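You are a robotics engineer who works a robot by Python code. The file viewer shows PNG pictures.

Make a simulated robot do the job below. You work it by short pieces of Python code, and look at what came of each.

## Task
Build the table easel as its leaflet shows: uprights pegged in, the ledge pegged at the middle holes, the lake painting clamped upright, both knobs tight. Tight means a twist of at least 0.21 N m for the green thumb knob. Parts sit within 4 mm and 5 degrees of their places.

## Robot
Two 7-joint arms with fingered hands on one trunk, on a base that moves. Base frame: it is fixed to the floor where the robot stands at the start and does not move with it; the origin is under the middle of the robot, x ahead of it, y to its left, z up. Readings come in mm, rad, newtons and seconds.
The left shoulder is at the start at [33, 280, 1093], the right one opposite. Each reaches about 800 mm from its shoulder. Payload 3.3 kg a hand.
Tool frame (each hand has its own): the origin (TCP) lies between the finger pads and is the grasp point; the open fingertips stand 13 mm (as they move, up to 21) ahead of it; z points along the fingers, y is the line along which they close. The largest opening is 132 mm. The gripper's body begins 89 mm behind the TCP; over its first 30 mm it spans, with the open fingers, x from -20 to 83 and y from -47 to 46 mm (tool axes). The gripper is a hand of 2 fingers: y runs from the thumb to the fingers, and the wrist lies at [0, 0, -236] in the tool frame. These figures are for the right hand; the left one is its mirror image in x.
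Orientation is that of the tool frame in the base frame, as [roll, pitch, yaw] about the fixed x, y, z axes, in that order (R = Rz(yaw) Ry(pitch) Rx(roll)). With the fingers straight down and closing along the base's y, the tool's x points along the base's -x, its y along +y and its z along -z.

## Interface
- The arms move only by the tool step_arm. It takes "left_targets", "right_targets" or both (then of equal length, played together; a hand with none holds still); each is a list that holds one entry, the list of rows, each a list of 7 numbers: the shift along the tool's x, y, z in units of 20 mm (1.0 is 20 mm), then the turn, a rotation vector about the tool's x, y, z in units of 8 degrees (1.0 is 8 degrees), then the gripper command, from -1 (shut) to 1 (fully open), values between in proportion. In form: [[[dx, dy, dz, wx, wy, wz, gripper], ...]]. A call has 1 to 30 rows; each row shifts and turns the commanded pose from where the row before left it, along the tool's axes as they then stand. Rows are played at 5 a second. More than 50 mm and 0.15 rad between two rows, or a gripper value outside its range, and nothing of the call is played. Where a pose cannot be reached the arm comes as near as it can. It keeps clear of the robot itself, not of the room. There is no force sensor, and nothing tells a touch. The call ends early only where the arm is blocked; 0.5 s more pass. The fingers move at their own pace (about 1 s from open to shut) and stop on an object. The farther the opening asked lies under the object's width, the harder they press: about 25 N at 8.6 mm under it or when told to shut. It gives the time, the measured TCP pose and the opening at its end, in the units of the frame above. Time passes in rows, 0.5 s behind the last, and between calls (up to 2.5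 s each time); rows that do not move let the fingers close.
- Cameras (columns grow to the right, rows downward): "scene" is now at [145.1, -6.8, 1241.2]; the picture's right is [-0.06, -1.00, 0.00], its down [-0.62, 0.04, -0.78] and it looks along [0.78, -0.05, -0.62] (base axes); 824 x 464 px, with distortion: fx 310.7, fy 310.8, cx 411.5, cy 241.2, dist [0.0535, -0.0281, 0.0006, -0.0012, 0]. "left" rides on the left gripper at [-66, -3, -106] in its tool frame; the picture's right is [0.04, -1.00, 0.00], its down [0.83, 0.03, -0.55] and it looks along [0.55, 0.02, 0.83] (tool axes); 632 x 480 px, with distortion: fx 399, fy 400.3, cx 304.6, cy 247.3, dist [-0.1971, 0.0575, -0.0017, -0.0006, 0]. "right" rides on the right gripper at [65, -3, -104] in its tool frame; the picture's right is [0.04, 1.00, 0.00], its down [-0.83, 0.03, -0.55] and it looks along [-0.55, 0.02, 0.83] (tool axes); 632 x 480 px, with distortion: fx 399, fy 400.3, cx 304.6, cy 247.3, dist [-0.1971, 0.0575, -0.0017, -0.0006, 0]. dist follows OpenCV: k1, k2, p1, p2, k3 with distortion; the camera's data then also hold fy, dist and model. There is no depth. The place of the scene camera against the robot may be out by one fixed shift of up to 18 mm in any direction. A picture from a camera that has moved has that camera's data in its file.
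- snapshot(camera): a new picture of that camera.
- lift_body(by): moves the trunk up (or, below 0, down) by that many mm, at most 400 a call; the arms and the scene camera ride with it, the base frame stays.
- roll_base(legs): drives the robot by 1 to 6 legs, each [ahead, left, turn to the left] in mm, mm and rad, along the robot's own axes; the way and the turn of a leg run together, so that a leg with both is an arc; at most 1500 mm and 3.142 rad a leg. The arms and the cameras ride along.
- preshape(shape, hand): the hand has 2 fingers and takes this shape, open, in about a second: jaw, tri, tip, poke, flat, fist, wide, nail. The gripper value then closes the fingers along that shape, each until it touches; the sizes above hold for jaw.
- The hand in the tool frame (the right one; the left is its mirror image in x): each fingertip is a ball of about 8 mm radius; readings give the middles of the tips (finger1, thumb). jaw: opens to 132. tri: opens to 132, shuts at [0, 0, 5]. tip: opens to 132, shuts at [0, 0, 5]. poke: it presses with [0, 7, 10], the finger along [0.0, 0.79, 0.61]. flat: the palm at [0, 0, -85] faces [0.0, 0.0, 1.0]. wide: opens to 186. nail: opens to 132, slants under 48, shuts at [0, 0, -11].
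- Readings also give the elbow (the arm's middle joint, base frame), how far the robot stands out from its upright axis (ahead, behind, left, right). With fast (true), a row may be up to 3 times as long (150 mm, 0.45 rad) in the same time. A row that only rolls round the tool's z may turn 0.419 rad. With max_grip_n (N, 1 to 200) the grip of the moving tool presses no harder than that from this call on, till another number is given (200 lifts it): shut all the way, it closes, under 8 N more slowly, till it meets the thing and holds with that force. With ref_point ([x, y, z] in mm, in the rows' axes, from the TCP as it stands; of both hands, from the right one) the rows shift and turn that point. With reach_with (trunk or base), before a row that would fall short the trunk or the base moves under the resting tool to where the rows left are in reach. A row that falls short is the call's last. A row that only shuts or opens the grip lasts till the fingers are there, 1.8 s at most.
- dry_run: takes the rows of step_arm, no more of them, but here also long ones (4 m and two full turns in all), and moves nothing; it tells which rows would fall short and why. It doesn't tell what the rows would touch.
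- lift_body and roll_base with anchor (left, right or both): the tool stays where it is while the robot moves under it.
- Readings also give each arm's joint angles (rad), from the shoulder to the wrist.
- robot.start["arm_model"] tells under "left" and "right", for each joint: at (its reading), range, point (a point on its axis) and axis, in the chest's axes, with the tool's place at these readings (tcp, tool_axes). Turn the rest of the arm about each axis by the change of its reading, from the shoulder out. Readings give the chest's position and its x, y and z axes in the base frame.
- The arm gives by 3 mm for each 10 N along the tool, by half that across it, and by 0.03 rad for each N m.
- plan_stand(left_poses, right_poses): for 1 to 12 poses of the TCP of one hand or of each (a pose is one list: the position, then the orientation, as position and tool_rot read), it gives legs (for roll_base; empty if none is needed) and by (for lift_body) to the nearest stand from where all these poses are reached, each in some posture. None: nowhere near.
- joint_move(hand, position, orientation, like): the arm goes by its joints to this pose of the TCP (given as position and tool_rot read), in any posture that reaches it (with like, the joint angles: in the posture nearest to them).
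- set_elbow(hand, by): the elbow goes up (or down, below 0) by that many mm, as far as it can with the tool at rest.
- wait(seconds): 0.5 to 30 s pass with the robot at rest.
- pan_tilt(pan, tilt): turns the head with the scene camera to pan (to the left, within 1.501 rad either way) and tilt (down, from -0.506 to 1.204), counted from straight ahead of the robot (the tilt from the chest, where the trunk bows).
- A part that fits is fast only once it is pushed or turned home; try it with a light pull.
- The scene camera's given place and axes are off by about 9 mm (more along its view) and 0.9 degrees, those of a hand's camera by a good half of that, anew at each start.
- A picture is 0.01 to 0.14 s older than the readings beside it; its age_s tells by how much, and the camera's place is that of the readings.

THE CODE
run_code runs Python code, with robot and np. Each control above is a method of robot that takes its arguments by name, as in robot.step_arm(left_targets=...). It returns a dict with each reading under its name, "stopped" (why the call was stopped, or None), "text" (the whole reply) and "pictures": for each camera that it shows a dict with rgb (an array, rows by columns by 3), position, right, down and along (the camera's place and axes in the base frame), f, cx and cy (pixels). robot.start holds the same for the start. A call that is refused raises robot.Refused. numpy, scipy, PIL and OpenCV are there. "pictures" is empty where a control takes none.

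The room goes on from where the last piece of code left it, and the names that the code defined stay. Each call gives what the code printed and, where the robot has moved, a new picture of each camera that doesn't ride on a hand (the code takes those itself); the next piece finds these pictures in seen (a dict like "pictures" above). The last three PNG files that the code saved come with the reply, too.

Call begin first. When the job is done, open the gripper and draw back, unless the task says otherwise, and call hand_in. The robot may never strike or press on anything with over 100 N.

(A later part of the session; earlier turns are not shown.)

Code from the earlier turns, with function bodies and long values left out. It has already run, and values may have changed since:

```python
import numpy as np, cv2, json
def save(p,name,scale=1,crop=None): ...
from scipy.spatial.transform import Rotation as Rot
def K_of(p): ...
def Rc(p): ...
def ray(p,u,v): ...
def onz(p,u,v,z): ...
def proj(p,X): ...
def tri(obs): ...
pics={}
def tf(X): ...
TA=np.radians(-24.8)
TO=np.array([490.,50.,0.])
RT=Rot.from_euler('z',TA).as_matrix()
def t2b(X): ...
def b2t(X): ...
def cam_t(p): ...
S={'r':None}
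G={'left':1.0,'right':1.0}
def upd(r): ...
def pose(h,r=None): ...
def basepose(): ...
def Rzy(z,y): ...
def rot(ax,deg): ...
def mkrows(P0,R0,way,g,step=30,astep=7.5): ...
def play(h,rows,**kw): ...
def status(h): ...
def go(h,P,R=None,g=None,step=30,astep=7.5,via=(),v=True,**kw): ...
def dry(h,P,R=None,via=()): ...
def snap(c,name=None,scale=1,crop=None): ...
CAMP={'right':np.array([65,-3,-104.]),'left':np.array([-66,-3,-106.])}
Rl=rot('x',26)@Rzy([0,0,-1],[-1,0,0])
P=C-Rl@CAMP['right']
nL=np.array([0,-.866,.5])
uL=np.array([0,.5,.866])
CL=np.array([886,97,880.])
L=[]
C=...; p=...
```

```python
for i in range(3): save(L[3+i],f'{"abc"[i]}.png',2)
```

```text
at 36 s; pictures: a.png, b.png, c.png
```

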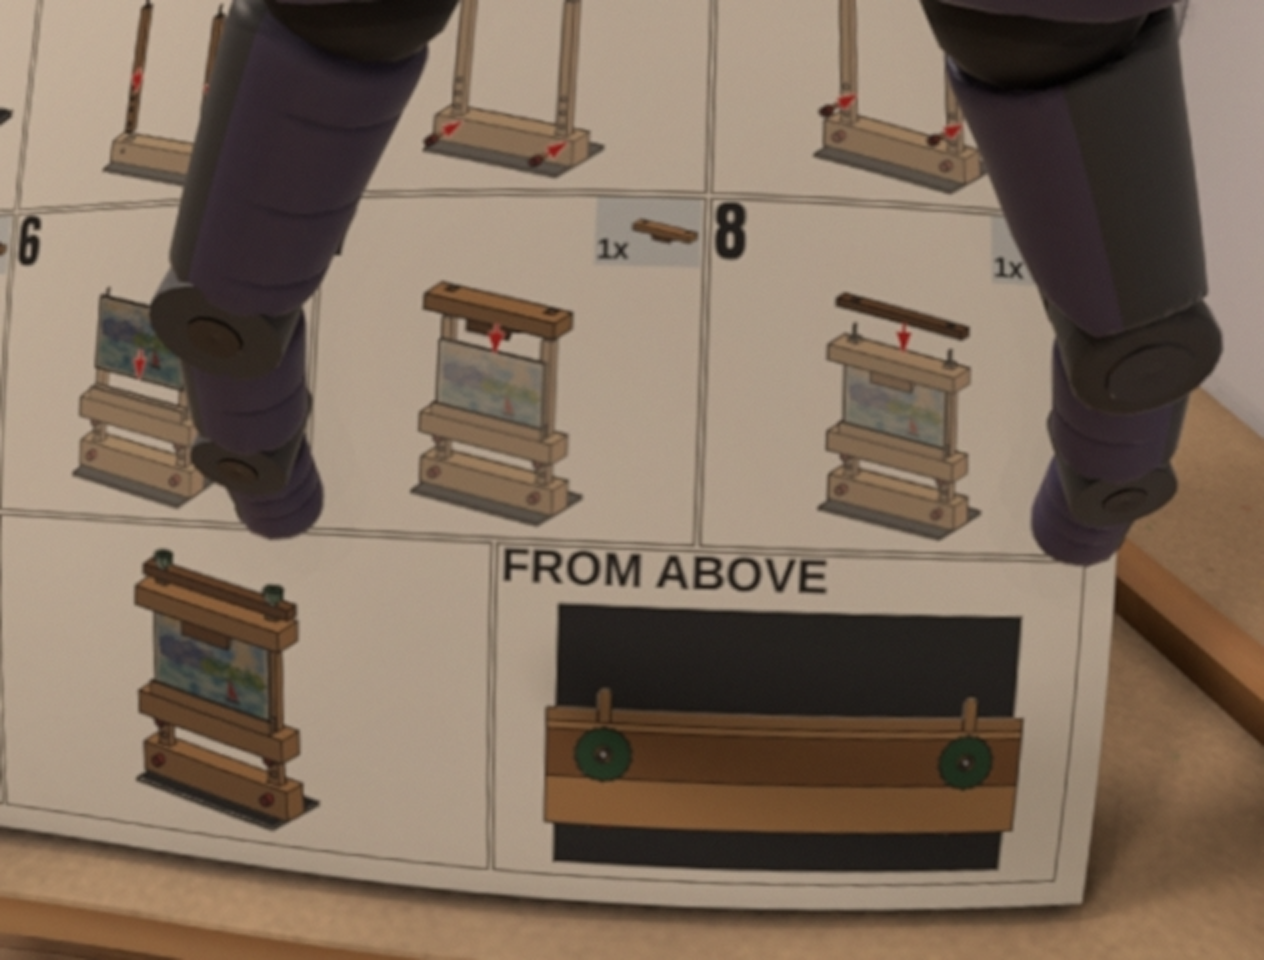

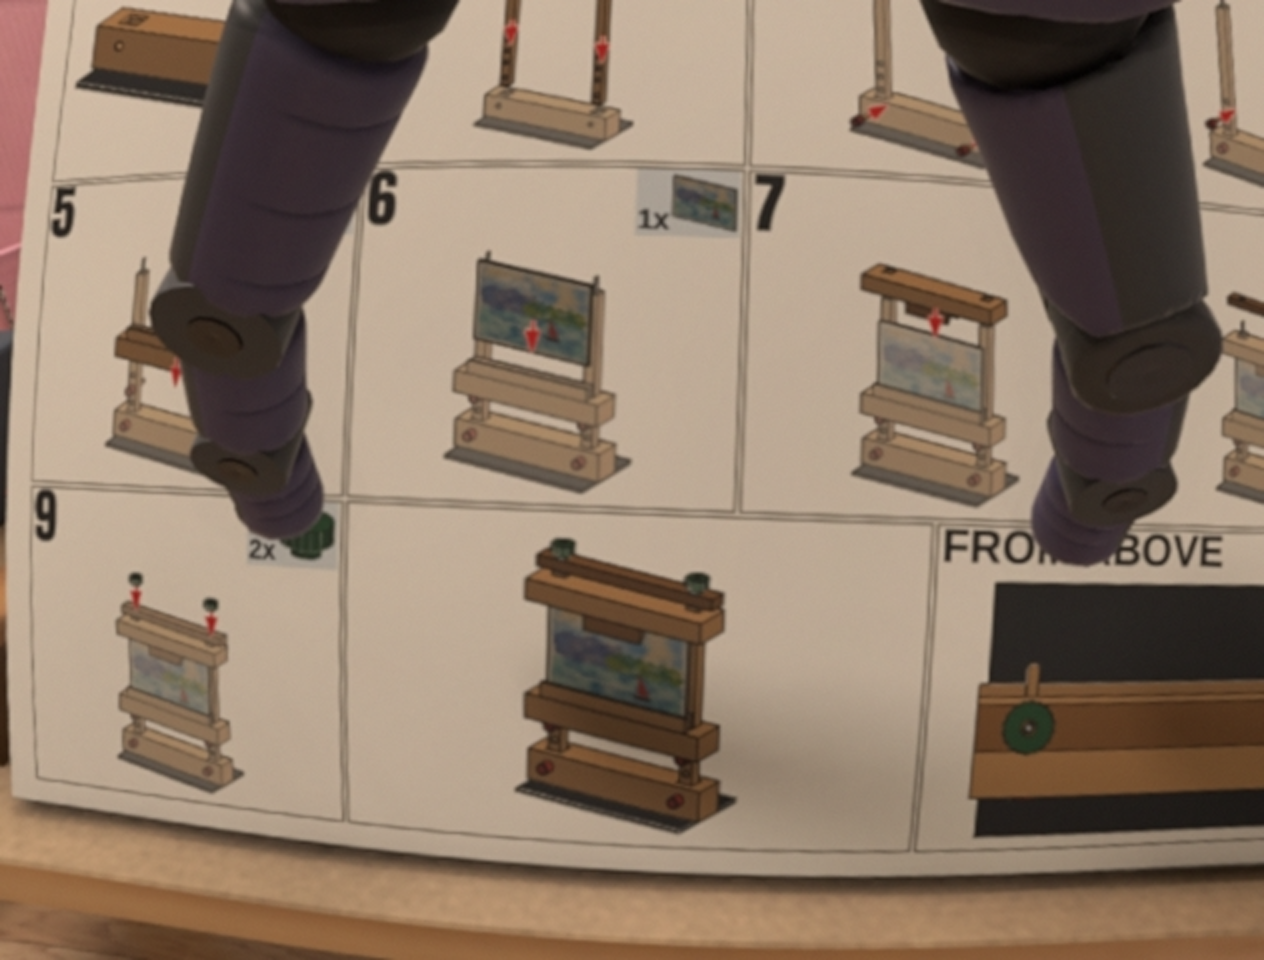

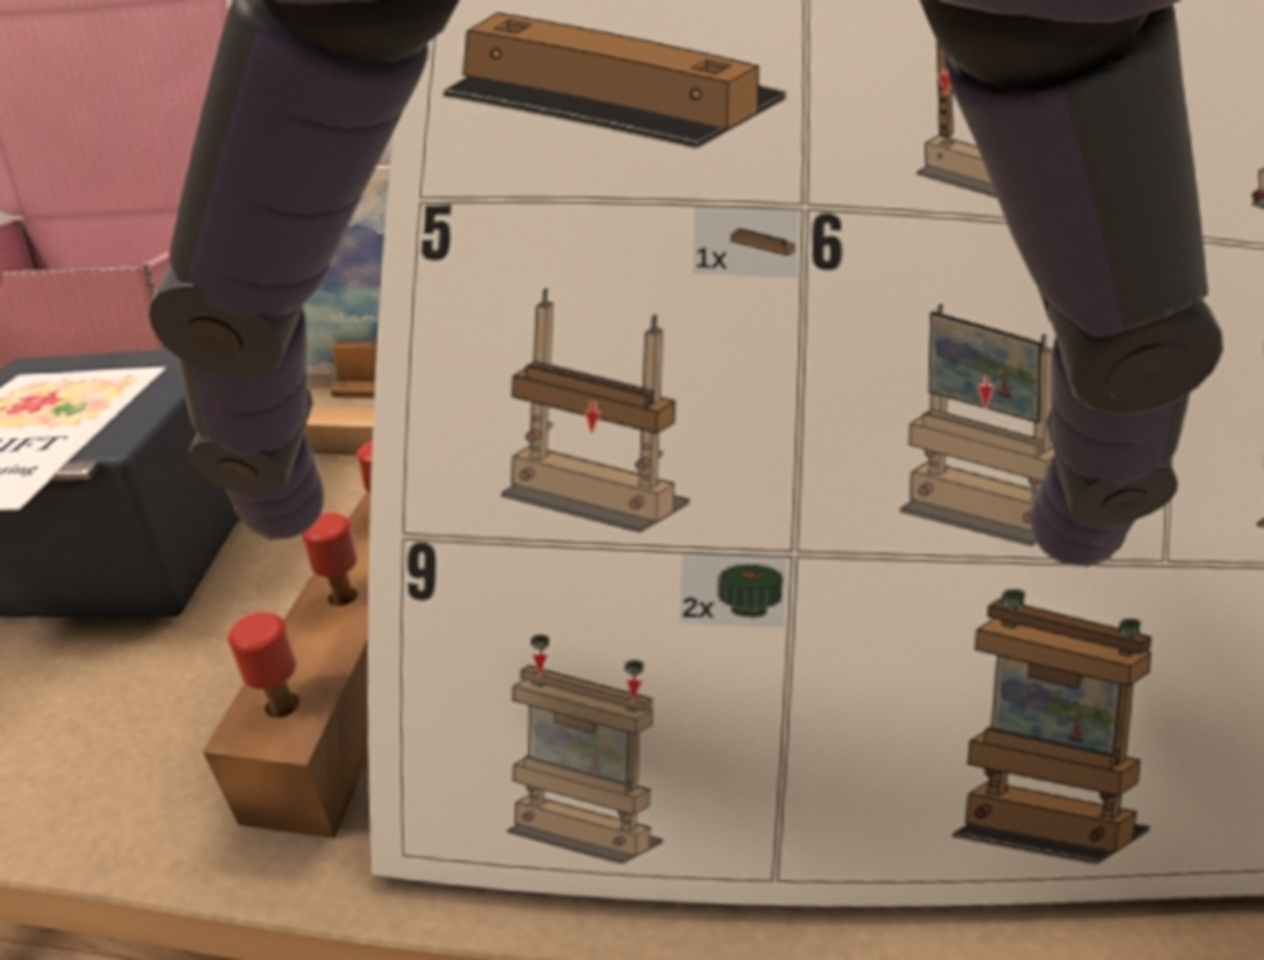

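```python
Rd=Rzy([0,0,-1],[-1,0,0])
go('right',[780,-150,1150],Rd,via=[([767,-60,950],None)])
upd(robot.lift_body(by=100))
upd(robot.roll_base(legs=[[230,-200,-0.026]])); print(basepose()); print(S['r']['text'])
upd(robot.pan_tilt(pan=0,tilt=0.85))
status('left');status('right')
```

```text
right P [ 783.5 -153.7 1148.8] z [ 0.001 -0.004 -1.   ] y [-1.     0.    -0.001] gap 131.8 q [2.503, 0.284, -2.358, 1.405, -1.325, 0.918, 0.906] elb [ 863. -366. 1436.]
(array([ 729.215, -349.898]), np.float64(89.83070974734844))
time: 43.5
left_position: [1037.9, -168.2, 1250.2]
left_tool_rot: [3.139, 0.0, -2.007]
left_finger_gap: 131.9
left_shape: jaw
left_fingertips: [[0.3, 73.2, 5.4], [0.3, -75.1, 4.8]]
left_joint angles: [2.395, 0.14, -1.941, 1.461, -1.464, 0.824, -1.932]
left_elbow: [837.0, -240.3, 1528.4]
right_position: [1423.8, -297.5, 1250.5]
right_tool_rot: [3.14, -0.001, -2.035]
right_finger_gap: 131.8
right_shape: jaw
right_fingertips: [[-0.2, 73.9, 4.8], [-0.6, -73.9, 5.3]]
right_joint angles: [2.426, 0.297, -2.248, 1.326, -1.471, 0.857, 0.815]
right_elbow: [1409.0, -517.8, 1527.4]
trunk travel left (down, up): [-604.0, 157.0]
robot x, y, heading: [1005.2, -573.5, 1.135]
stands out: [477.0, 290.0, 362.0, 420.0]
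chest position: [1005.9, -569.7, 1321.8]
chest axes: [[0.4223, 0.9064, -0.0079], [-0.9065, 0.4223, -0.0002], [0.0032, 0.0072, 1.0]]
head pan, tilt: [0.0, 0.649]
left P [ 587.8   32.4 1248.2] z [-0.005 -0.002 -1.   ] y [-1.     0.003  0.005] gap 131.9 q [2.393, 0.138, -1.943, 1.457, -1.464, 0.824, -1.936] elb [ 436. -124. 1532.]
right P [ 994.2   76.5 1248.7] z [-0.002 -0.003 -1.   ] y [-1.     0.031  0.002] gap 131.8 q [2.424, 0.295, -2.251, 1.321, -1.471, 0.859, 0.812] elb [1071. -130. 1521.]
at 45 s; pictures: scene
```

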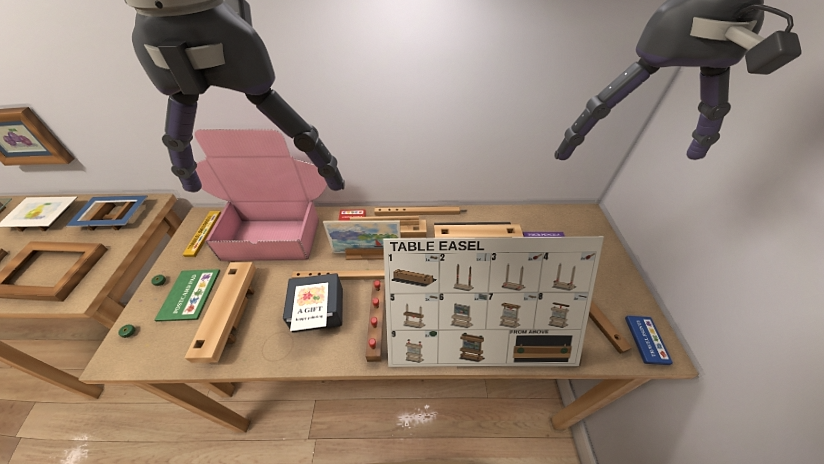

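```python
pics['sc1']=cam_t(seen['scene'])
Rs=rot('x',-10)@Rd
go('right',[1020,260,1130],Rs)
snap('right','a',2); pics['v1']=pics['a']
go('right',[800,280,1130],Rs)
snap('right','b',2); pics['v2']=pics['b']
```

```text
right P [ 999.9  125.4 1217.6] z [-0.006 -0.038 -0.999] y [-1.     0.025  0.005] gap 131.8 q [2.243, 0.073, -2.52, 0.885, -1.463, 1.066, 0.529] elb [1012.  -89. 1483.]
right P [ 992.4  128.8 1214.2] z [ 0.009 -0.04  -0.999] y [-1.     0.019 -0.01 ] gap 131.8 q [2.225, 0.03, -2.557, 0.848, -1.454, 1.1, 0.527] elb [1002.  -88. 1482.]
at 47 s; pictures: scene, a.png, b.png
```

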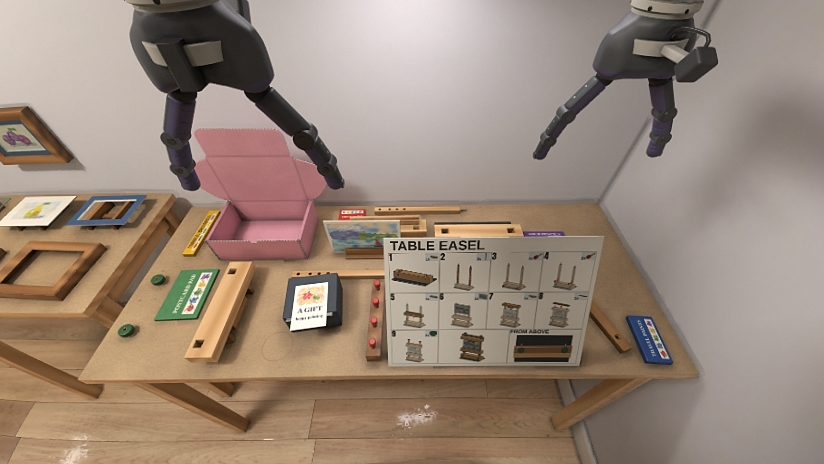

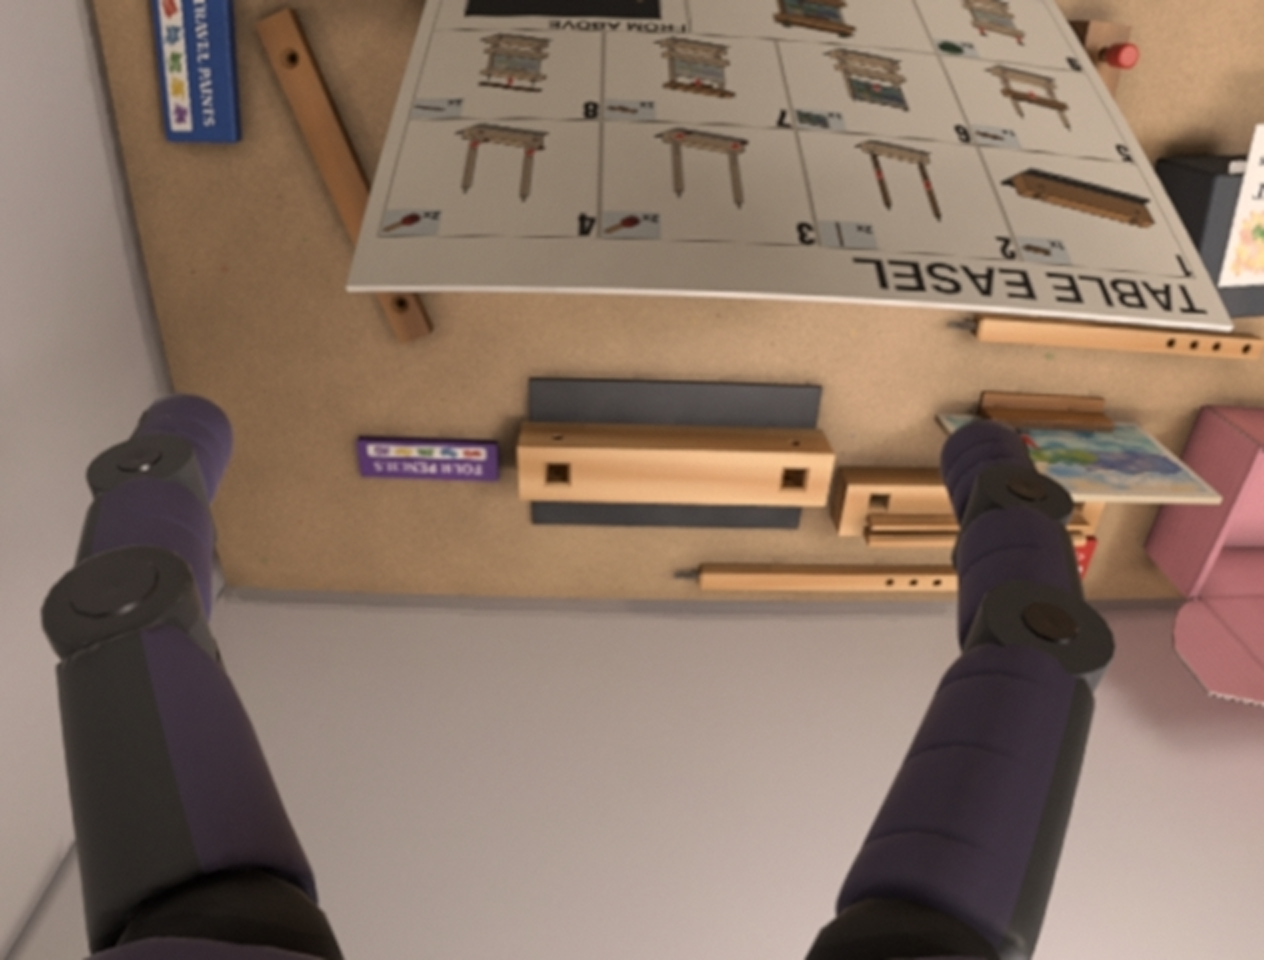

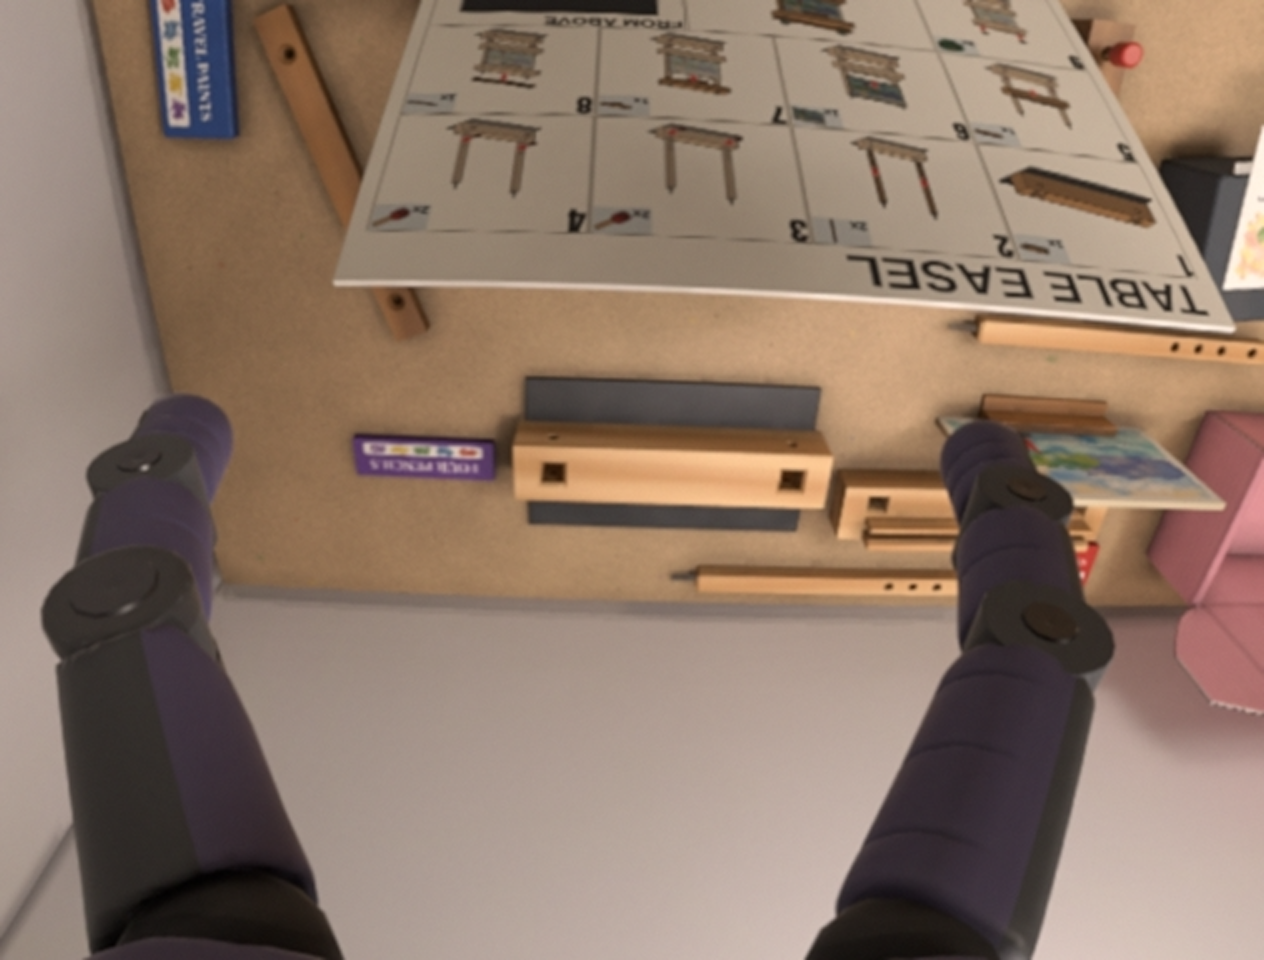

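```python
import time
print(S['r']['text'])
AM=robot.start['arm_model']
def fk_chest(h,q,full=False):
    m=AM[h]; R=np.eye(3); t=np.zeros(3); pts=[];axs=[]
    for i in range(7):
        a=np.array(m['axis'][i]);a=a/np.linalg.norm(a);p=np.array(m['point'][i])
        pts.append(R@p+t);axs.append(R@a)
        Ri=cv2.Rodrigues(a*(q[i]-m['at'][i]))[0]
        t=R@(p-Ri@p)+t; R=R@Ri
    P=R@np.array(m['tcp'])+t; Rt=R@np.array(m['tool_axes']).T
    return (P,Rt,np.array(pts),np.array(axs)) if full else (P,Rt)
def chest(r=None):
    r=r or S['r']; return b2t(r['chest position']), RT.T@np.array(r['chest axes']).T
for h in ('left','right'):
    c,Rch=chest(); P,Rt,pts,axs=fk_chest(h,S['r'][h+'_joint angles'],True)
    print(h,Rch@P+c,pose(h)[0],Rot.from_matrix((Rch@Rt).T@pose(h)[1]).as_rotvec())
    P,Rt,pts,axs=fk_chest(h,np.zeros(7),True); print(P,Rt,pts,axs,sep='\n')
p=snap('left','a',2)
```

```text
time: 47.1
left_position: [1037.0, -167.1, 1248.4]
left_tool_rot: [3.139, -0.002, -2.007]
left_finger_gap: 131.9
left_shape: jaw
left_fingertips: [[0.3, 73.2, 5.4], [0.3, -75.1, 4.8]]
left_joint angles: [2.398, 0.136, -1.944, 1.454, -1.468, 0.829, -1.939]
left_elbow: [832.8, -246.1, 1527.5]
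right_position: [1444.9, -249.3, 1214.2]
right_tool_rot: [-3.132, -0.04, -2.023]
right_finger_gap: 131.8
right_shape: jaw
right_fingertips: [[-0.2, 73.9, 4.8], [-0.6, -73.9, 5.3]]
right_joint angles: [2.225, 0.03, -2.557, 0.848, -1.454, 1.1, 0.527]
right_elbow: [1362.6, -449.8, 1481.7]
right hand out of reach, approached as far as the arm can: row 1 (row 1: joint 3, 5 at its end (1 is at the shoulder); short by 22.0 mm and 0.017 rad)
right joints allow a turn about the tool's z of: [2.443, -3.665]
trunk travel left (down, up): [-604.0, 157.0]
robot x, y, heading: [1004.8, -573.7, 1.135]
stands out: [540.0, 290.0, 361.0, 348.0]
chest position: [1005.1, -569.8, 1320.2]
chest axes: [[0.4222, 0.9065, -0.0089], [-0.9065, 0.4222, 0.0003], [0.004, 0.0079, 1.0]]
head pan, tilt: [0.0, 0.848]
left [ 587.125   27.818 1250.944] [ 587.617   32.362 1248.4  ] [-0.001  0.004  0.001]
[  18.763  280.3   -795.676]
[[ 0.     1.     0.004]
 [ 1.    -0.     0.   ]
 [ 0.     0.004 -1.   ]]
[[  15.5    214.2      0.7  ]
 [  15.504  280.3      0.688]
 [  15.917  280.28   -86.672]
 [  45.02   280.269 -290.413]
 [  17.629  280.295 -488.588]
 [  17.888  280.339 -559.386]
 [  18.068  280.263 -614.325]]
[[ 0.    -1.     0.   ]
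 [ 1.     0.     0.004]
 [-0.004 -0.     1.   ]
 [-0.    -1.    -0.   ]
 [ 1.    -0.     0.004]
 [-0.    -1.    -0.   ]
 [-0.004 -0.     1.   ]]
right [ 992.794  123.692 1216.471] [ 992.379  128.837 1214.2  ] [-0.     0.003 -0.001]
[  18.666 -280.278 -795.481]
[[ 0.     1.     0.004]
 [ 1.    -0.    -0.   ]
 [-0.     0.004 -1.   ]]
[[  15.5   -214.1      0.8  ]
 [  15.496 -280.1      0.812]
 [  15.847 -280.182  -86.522]
 [  45.009 -280.23  -290.183]
 [  17.488 -280.248 -488.323]
 [  17.722 -280.248 -559.092]
 [  17.946 -280.28  -614.13 ]]
[[ 0.    -1.     0.   ]
 [-1.    -0.    -0.004]
 [ 0.004 -0.    -1.   ]
 [-0.    -1.     0.   ]
 [-1.     0.    -0.004]
 [-0.    -1.     0.   ]
 [ 0.004 -0.    -1.   ]]
at 47 s; pictures: a.png
```

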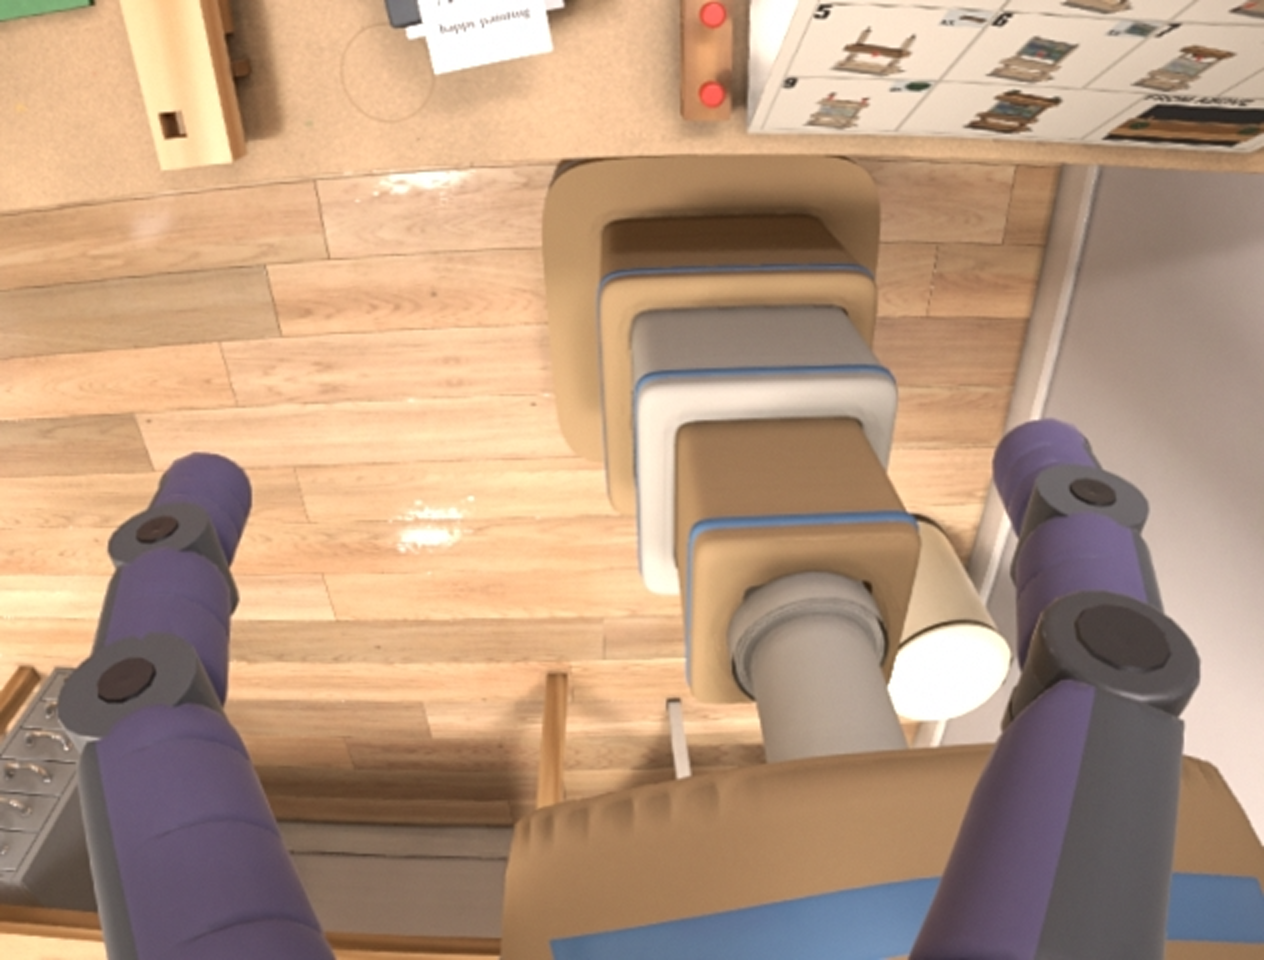

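```python
p=pics['a']; bc=basepose()[0]
for n,(l,r_) in dict(base=((545,200),(880,200)),s1=((600,285),(876,280)),s2=((636,385),(897,380)),s3=((690,535),(918,525)),chest=((512,830),(1235,770))).items():
    for z in np.arange(100,1300,10):
        A=onz(p,l[0]/2,l[1]/2,z);B=onz(p,r_[0]/2,r_[1]/2,z)
        if abs((A[0]+B[0])/2-bc[0])<4: print(n,z,(A[:2]-bc).round(),(B[:2]-bc).round())
def play(h,rows,**kw):
    for i in range(0,len(rows),30):
        r=upd(robot.step_arm(**{h+'_targets':[rows[i:i+30]]},**kw))
        bad=[l for l in r['text'].split('\n') if ('reach' in l or 'block' in l or 'short' in l or 'stop' in l)]
        r['bad']=bad
        if bad: print('!!',bad)
        if r['stopped'] or bad: break
    return r
```

```text
base 180 [-244.  183.] [250. 171.]
base 190 [-243.  185.] [246. 173.]
base 200 [-242.  187.] [243. 176.]
base 210 [-241.  190.] [240. 178.]
base 220 [-240.  192.] [236. 181.]
base 230 [-240.  194.] [233. 183.]
s1 440 [-164.  138.] [169. 136.]
s1 450 [-163.  142.] [166. 139.]
s1 460 [-163.  145.] [163. 143.]
s1 470 [-163.  149.] [159. 146.]
s1 480 [-162.  152.] [156. 150.]
s2 650 [-128.  107.] [133. 105.]
s2 660 [-128.  112.] [129. 110.]
s2 670 [-128.  117.] [125. 114.]
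s2 680 [-128.  122.] [121. 119.]
s3 840 [-91.  65.] [98. 66.]
s3 850 [-92.  73.] [94. 74.]
s3 860 [-92.  80.] [89. 81.]
chest 1110 [-208.   72.] [213.  77.]
chest 1120 [-205.   88.] [198.  92.]
at 47 s; pictures: none, as the robot has not moved
```

```python
def drive(x,y,hd=90,**kw):
    b,h=basepose(); d=np.array([x,y])-b; a=np.radians(h)
    ah=d@[np.cos(a),np.sin(a)]; lf=d@[-np.sin(a),np.cos(a)]; dt=np.radians(hd-h)
    legs=[[float(ah),float(lf),0.]] if np.hypot(ah,lf)>2 else []
    if abs(dt)>0.004: legs.append([0.,0.,float(dt)])
    r=upd(robot.roll_base(legs=legs,**kw)); print('base',basepose())
    extra(r); return r
KN=('time','left_','right_','trunk travel','robot x','stands out','chest ','head pan')
def extra(r):
    for l in r['text'].split('\n'):
        if not l.startswith(KN): print('  >',l)
RdL=Rzy([0,0,-1],[1,0,0])
go('right',[980,30,1200],rot('x',15)@Rd)
P0,R0=pose('left')
go('left',[480,30,1200],rot('x',15)@R0)
P0,R0=pose('left')
print(S['r']['text'][-700:])
```

```text
right P [ 982.3   28.7 1200.9] z [-0.002  0.264 -0.965] y [-1.    -0.     0.003] gap 131.9 q [2.489, 0.614, -2.054, 2.119, -1.225, 0.394, 1.443] elb [1155. -168. 1518.]
left P [ 480.2   28.4 1200.7] z [ 0.003  0.255 -0.967] y [-1.     0.003 -0.003] gap 131.9 q [2.512, 0.597, -2.082, 2.117, -1.197, 0.412, -1.686] elb [ 304. -170. 1518.]
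 -1.197, 0.412, -1.686]
left_elbow: [694.6, -231.9, 1517.7]
right_position: [1392.4, -335.9, 1200.4]
right_tool_rot: [3.141, 0.262, -2.003]
right_finger_gap: 131.9
right_shape: jaw
right_fingertips: [[-0.2, 73.9, 4.8], [-0.6, -73.9, 5.3]]
right_joint angles: [2.485, 0.613, -2.056, 2.114, -1.225, 0.398, 1.438]
right_elbow: [1469.9, -585.2, 1515.5]
left joints allow a turn about the tool's z of: [1.396, -4.712]
trunk travel left (down, up): [-604.0, 157.0]
robot x, y, heading: [1004.7, -573.7, 1.135]
stands out: [434.0, 290.0, 494.0, 497.0]
chest position: [1005.9, -570.3, 1321.8]
chest axes: [[0.4221, 0.9065, -0.0077], [-0.9065, 0.4221, 0.0], [0.0033, 0.007, 1.0]]
head pan, tilt: [0.0, 0.848]
at 50 s; pictures: scene
```

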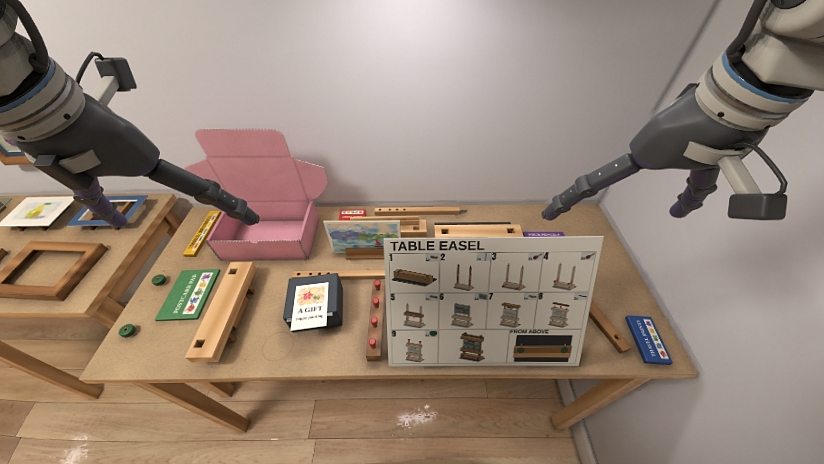

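```python
P0,R0=pose('left')
go('left',P0,R0@rot('z',-179.9),via=[(P0,R0@rot('z',-90))])
drive(740,-170)
upd(robot.pan_tilt(pan=0,tilt=0.95))
status('left');status('right')
pics['sc2']=snap('scene')
save(pics['sc2'],'a.png',2)
```

```text
left P [ 478.3   29.2 1200.8] z [ 0.003  0.256 -0.967] y [ 1.    -0.003  0.003] gap 131.9 q [2.473, 0.613, -2.028, 2.11, -1.246, 0.403, 1.447] elb [ 300. -165. 1514.]
base (array([ 742.854, -170.095]), np.float64(89.9453013063746))
left P [ 491.1  210.7 1200.8] z [ 0.004  0.256 -0.967] y [ 1.    -0.005  0.003] gap 131.9 q [2.473, 0.613, -2.028, 2.11, -1.246, 0.405, 1.443] elb [ 314.   20. 1513.]
right P [ 991.4  212.2 1198.4] z [-0.001  0.257 -0.966] y [-1.    -0.003  0.001] gap 131.9 q [2.485, 0.613, -2.056, 2.114, -1.225, 0.398, 1.438] elb [1166.   16. 1511.]
at 59 s; pictures: scene, a.png
```

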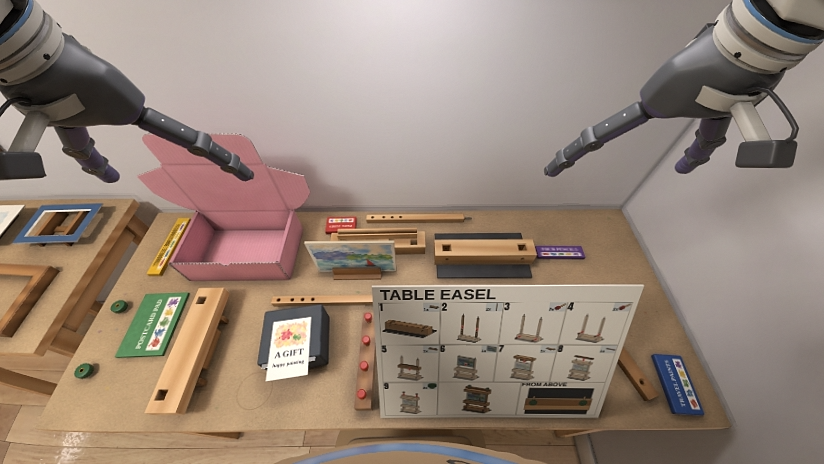

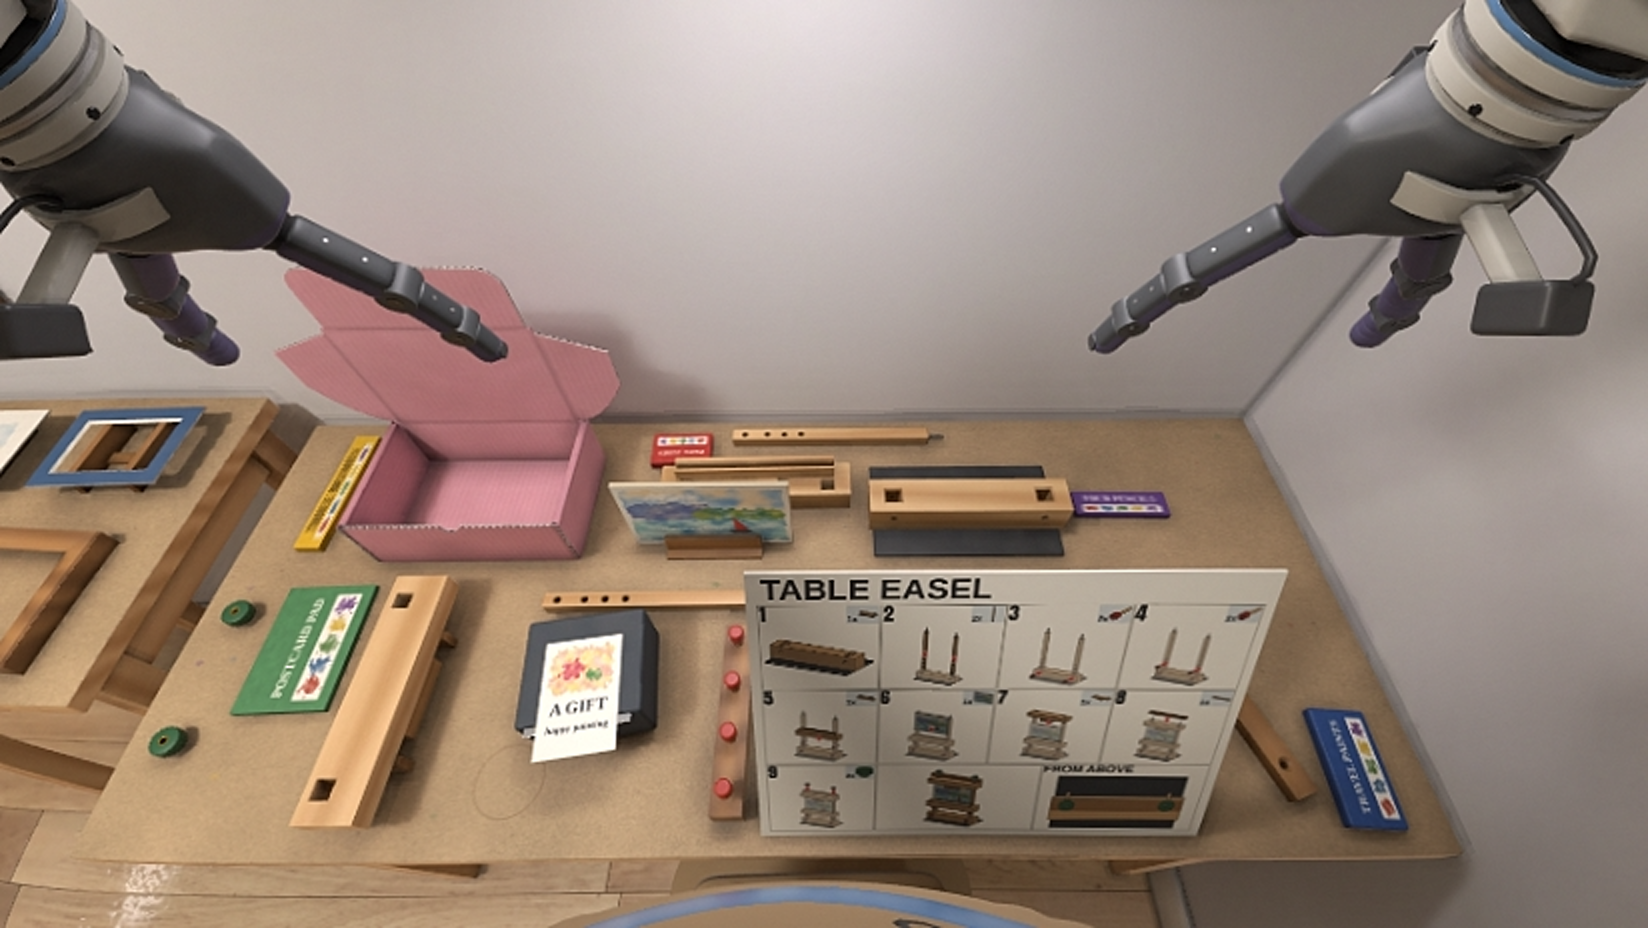

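```python
CAL=[]
def calshot(h,name):
    p=snap(h); p['h']=h; p['P'],p['R']=pose(h); pics[name]=p; CAL.append(name); return p
def ok(h,P,R,via=()):
    P0,R0=pose(h)
    rows=mkrows(P0,R0,list(via)+[(P,R)],G[h],step=60,astep=15)
    t=robot.dry_run(**{h+'_targets':[rows]})['text']
    return t.startswith('every row is in reach'),t
def tile(names,fn,cols=3,flip=True,sc=1):
    ims=[pics[n]['rgb'][::-1,::-1] if flip else pics[n]['rgb'] for n in names]
    while len(ims)%cols: ims.append(np.zeros_like(ims[0]))
    save(np.vstack([np.hstack(ims[i:i+cols]) for i in range(0,len(ims),cols)]),fn,sc)
upd(robot.lift_body(by=-80))
views=[([980,330,1100],0,0,0),([860,320,1090],5,10,25),([1100,300,1090],5,-5,-30),([960,250,1090],-10,0,0),([780,280,1090],5,15,0),([900,330,1080],10,0,60),([950,330,1080],10,0,-60),([1000,120,1120],-10,0,0),([850,120,1120],-5,15,40)]
names=[]
for i,(P,ax,ay,az) in enumerate(views):
    R=rot('y',ay)@rot('x',ax)@rot('z',az)@Rd
    o,t=ok('right',P,R)
    if not o: print(i,t); continue
    go('right',P,R); calshot('right',f'cr{i}'); names.append(f'cr{i}')
tile(names,'a.png')
```

```text
right P [ 982.   332.5 1100.1] z [ 0.001 -0.003 -1.   ] y [-1.    -0.002 -0.001] gap 131.9 q [2.196, 0.075, -2.463, 0.969, -1.25, 0.956, 0.764] elb [1023.  107. 1390.]
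right P [ 861.4  320.  1090.1] z [-0.174  0.089 -0.981] y [-0.9   -0.419  0.122] gap 131.9 q [2.175, 0.138, -2.115, 1.25, -1.084, 0.684, 0.766] elb [1036.  105. 1394.]
right P [1100.5  301.1 1089. ] z [ 0.084  0.091 -0.992] y [-0.865  0.501 -0.027] gap 131.9 q [2.302, 0.49, -2.339, 1.393, -1.306, 0.546, 1.272] elb [1136.   68. 1403.]
right P [ 956.4  246.7 1091.8] z [ 0.012 -0.181 -0.983] y [-1.    -0.007 -0.011] gap 131.9 q [2.281, 0.15, -2.346, 1.332, -1.267, 0.96, 0.97] elb [1043.   93. 1414.]
right P [ 780.8  282.2 1089. ] z [-0.26   0.091 -0.961] y [-0.965  0.004  0.261] gap 131.9 q [2.131, 0.106, -1.913, 1.384, -1.077, 0.555, 1.426] elb [1025.  111. 1385.]
right P [ 900.6  329.1 1080. ] z [-0.004  0.175 -0.985] y [-0.5   -0.853 -0.149] gap 131.9 q [2.251, 0.098, -2.271, 1.358, -1.021, 0.606, 0.211] elb [1028.   93. 1409.]
right P [ 950.2  331.2 1081.3] z [-0.     0.172 -0.985] y [-0.499  0.853  0.149] gap 131.9 q [2.157, 0.271, -2.072, 1.34, -1.276, 0.459, 2.087] elb [1072.  102. 1388.]
right P [ 999.2  120.8 1116.9] z [-0.002 -0.176 -0.984] y [-1.    -0.     0.003] gap 131.9 q [2.548, 0.572, -2.162, 2.066, -1.241, 0.852, 1.353] elb [1154.   15. 1444.]
right P [ 851.1  120.1 1121.1] z [-0.256 -0.082 -0.963] y [-0.724 -0.644  0.248] gap 131.9 q [2.431, 0.473, -1.925, 2.112, -0.878, 0.702, 1.129] elb [1128.   37. 1440.]
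at 80 s; pictures: scene, a.png
```

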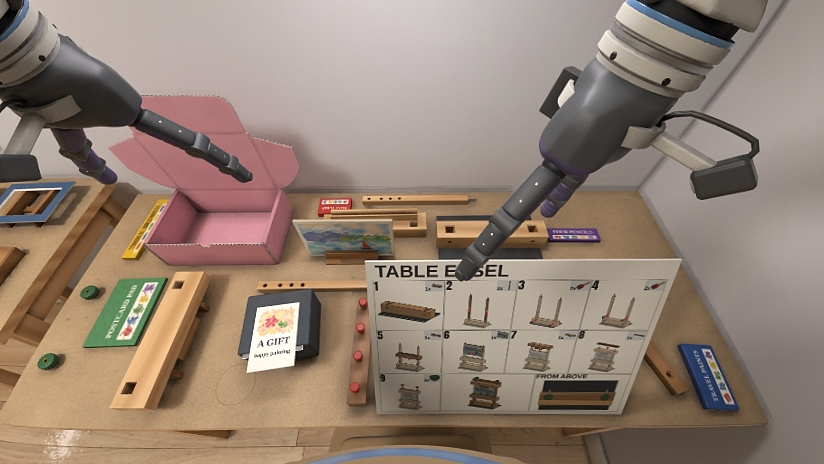

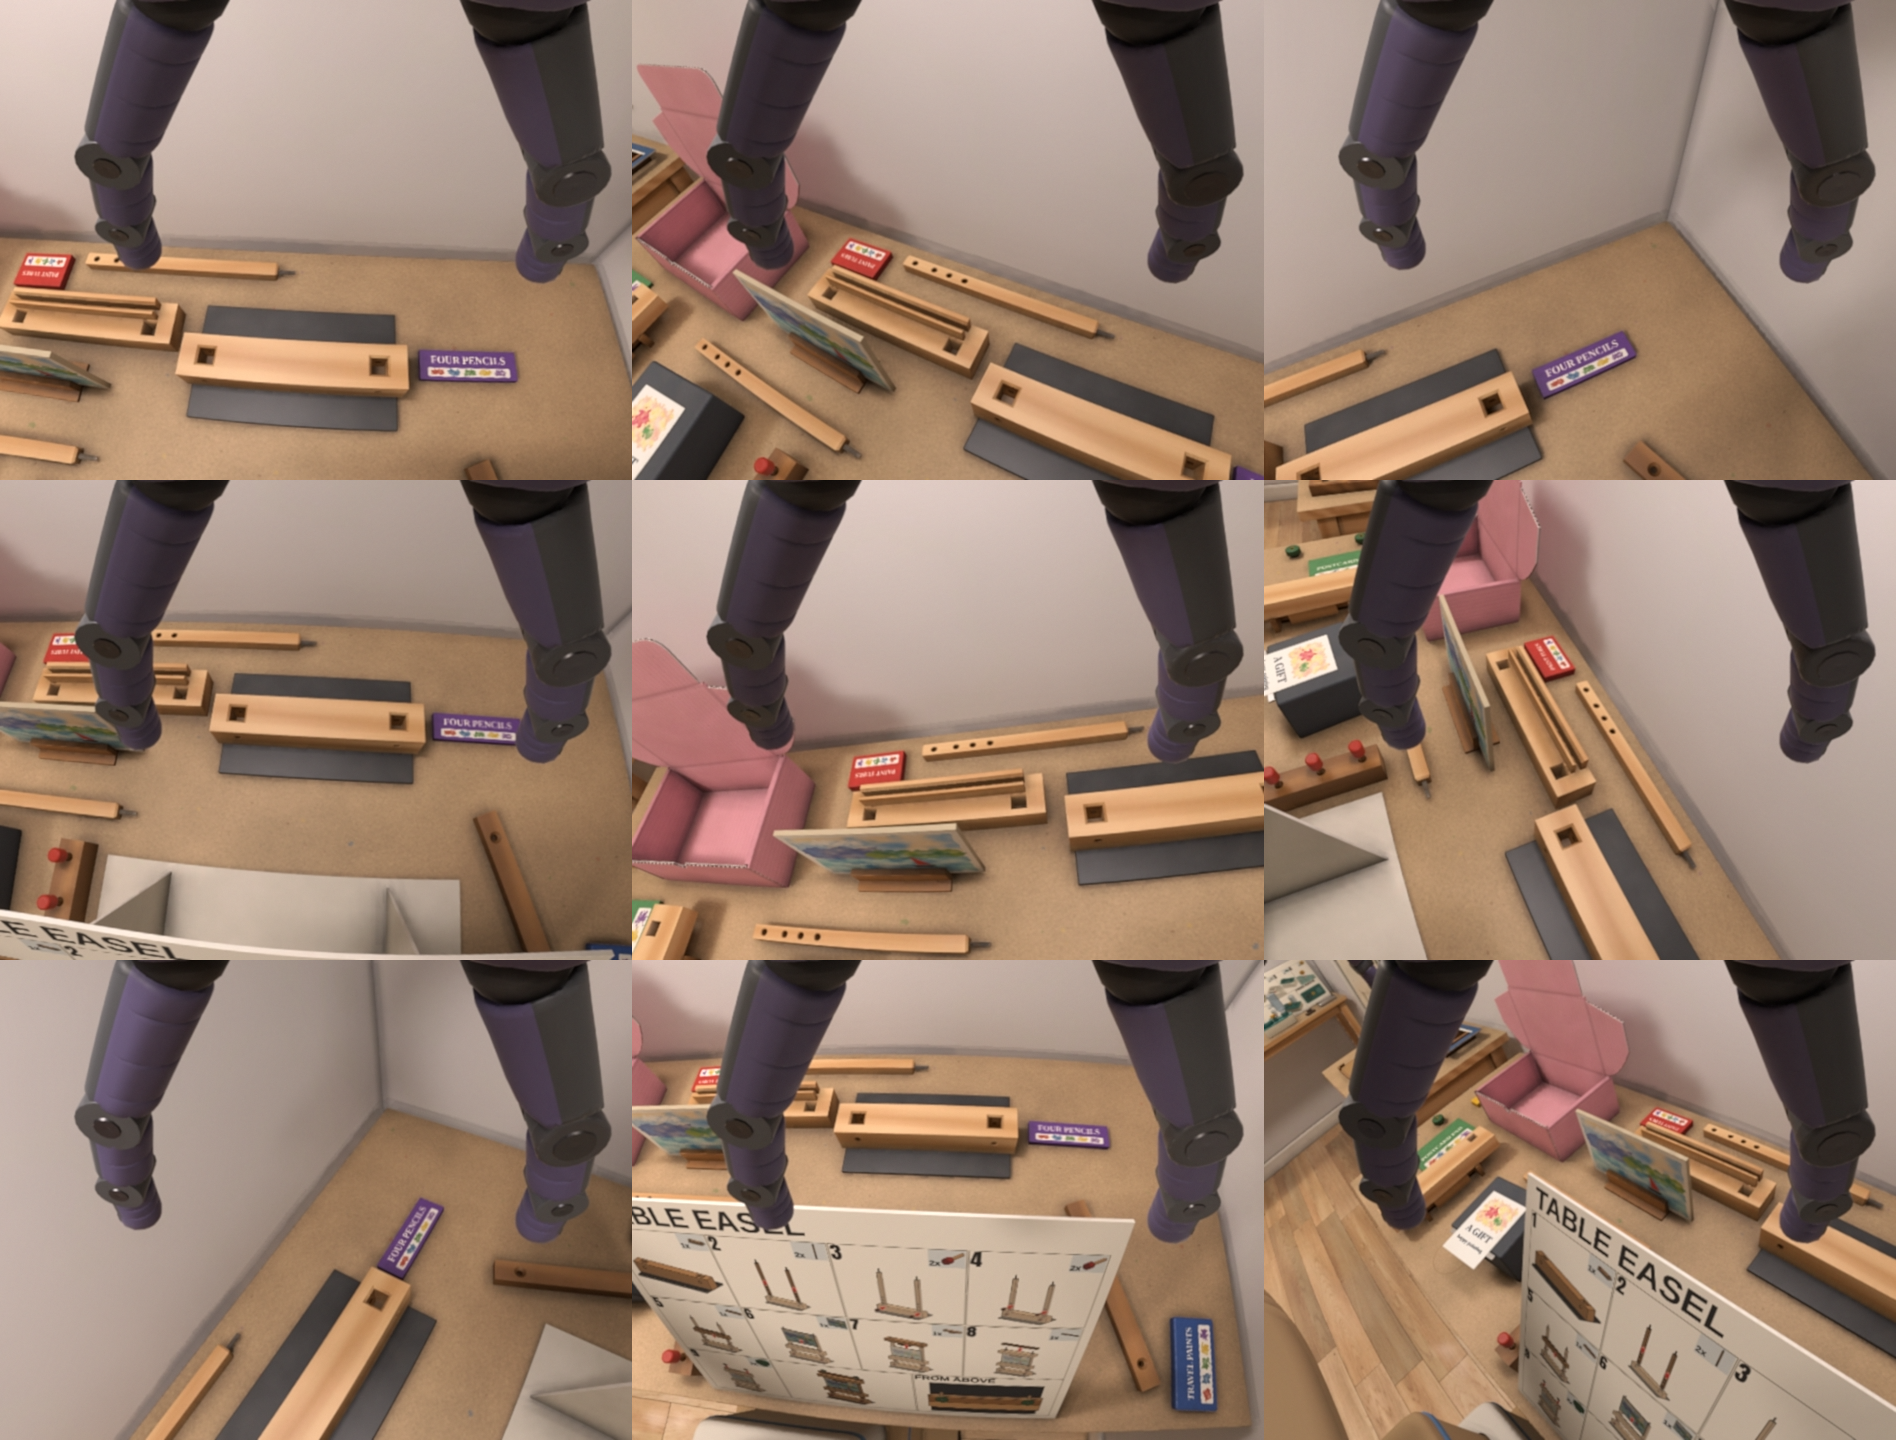

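```python
go('right',[1020,150,1130],rot('x',10)@Rd)
views=[([450,200,1050],0,0,0),([350,150,1000],-5,0,0),([250,120,1000],0,10,30),([500,100,1000],-5,0,40),([530,150,1000],0,-10,-30),([560,280,1020],5,-10,0),([420,170,980],0,0,70),([420,170,980],0,0,-60),([380,60,960],5,0,0),([200,60,980],10,10,-20),([560,250,980],10,0,30),([300,200,980],0,10,90)]
names=[]
for i,(P,ax,ay,az) in enumerate(views):
    R=rot('y',ay)@rot('x',ax)@rot('z',az)@RdL
    o,t=ok('left',P,R)
    if not o: print(i,t); continue
    go('left',P,R); calshot('left',f'cl{i}'); names.append(f'cl{i}')
tile(names,'a.png')
```

```text
right P [1021.8  149.1 1130.3] z [ 0.005  0.177 -0.984] y [-1.     0.002 -0.005] gap 131.9 q [2.681, 0.733, -2.103, 2.295, -1.237, 0.569, 1.475] elb [1197.  -26. 1445.]
left P [ 448.   200.  1049.9] z [ 0.002 -0.002 -1.   ] y [1.    0.001 0.002] gap 131.9 q [2.307, 0.644, -2.168, 1.948, -1.248, 0.475, 1.211] elb [ 303.   49. 1395.]
left P [ 349.8  149.5 1001.1] z [-0.004 -0.082 -0.997] y [ 1.    -0.003 -0.004] gap 131.9 q [2.325, 0.937, -2.346, 2.032, -1.311, 0.368, 0.958] elb [ 238.    5. 1354.]
left P [252.2 119.9 999.8] z [-0.176 -0.002 -0.984] y [ 0.85   0.504 -0.153] gap 131.9 q [2.527, 1.159, -2.522, 2.114, -1.482, 0.131, 1.319] elb [ 199.  -49. 1334.]
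left P [498.7 101.7 999.8] z [ 0.004 -0.087 -0.996] y [ 0.77   0.636 -0.052] gap 131.9 q [2.25, 0.588, -2.149, 2.347, -1.058, 0.351, 2.367] elb [ 314.   63. 1389.]
left P [ 531.3  150.6 1000.2] z [ 0.175 -0.001 -0.985] y [ 0.855 -0.496  0.152] gap 131.9 q [2.204, 0.646, -2.145, 2.224, -0.958, 0.288, 1.03] elb [ 301.   66. 1374.]
left P [ 558.4  280.5 1021.4] z [ 0.169  0.09  -0.981] y [ 0.985 -0.     0.17 ] gap 131.9 q [2.122, 0.41, -2.136, 1.658, -0.983, 0.422, 1.295] elb [ 364.  102. 1372.]
left P [420.  170.1 977.2] z [-0.004 -0.003 -1.   ] y [ 0.345  0.938 -0.005] gap 131.9 q [2.145, 0.806, -2.175, 2.114, -1.225, 0.23, 2.452] elb [ 266.   49. 1346.]
left P [420.8 168.6 982.6] z [ 0.004  0.001 -1.   ] y [ 0.499 -0.866  0.002] gap 131.9 q [2.182, 0.803, -2.21, 2.119, -1.197, 0.244, 0.185] elb [ 265.   44. 1350.]
8 left hand would fall short: row 4, 5 (row 4: joint 3, 4 at its end (1 is at the shoulder); short by 6.0 mm and 0.052 rad; the last pose is in reach with the trunk moved by 100.0 mm; with reach_with the robot looks for a place from which the rows are in reach)
left fingertips at the last pose, as now bent (base frame): [[928.0, -86.0, 955.0], [792.0, -24.0, 955.0]]
9 left hand would fall short: row 4, 5 (row 4: joint 3, 5 at its end (1 is at the shoulder); short by 45.0 mm and 0.14 rad; another posture of the arm reaches the last pose; with reach_with the robot looks for a place from which the rows are in reach)
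left fingertips at the last pose, as now bent (base frame): [[748.0, -30.0, 959.0], [644.0, 72.0, 992.0]]
left P [559.7 250.9 981.3] z [-0.005  0.172 -0.985] y [0.862 0.501 0.083] gap 131.9 q [1.976, 0.36, -1.97, 1.84, -1.211, 0.11, 1.991] elb [ 382.  118. 1342.]
left P [299.2 202.  978.9] z [-0.167  0.002 -0.986] y [0.006 1.    0.001] gap 131.9 q [2.126, 0.904, -2.229, 1.817, -1.403, 0.143, 2.386] elb [ 244.   35. 1330.]
at 107 s; pictures: scene, a.png
```

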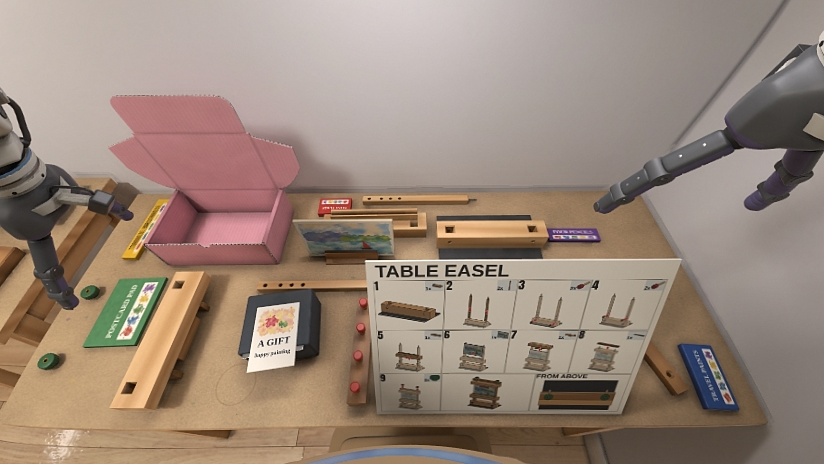

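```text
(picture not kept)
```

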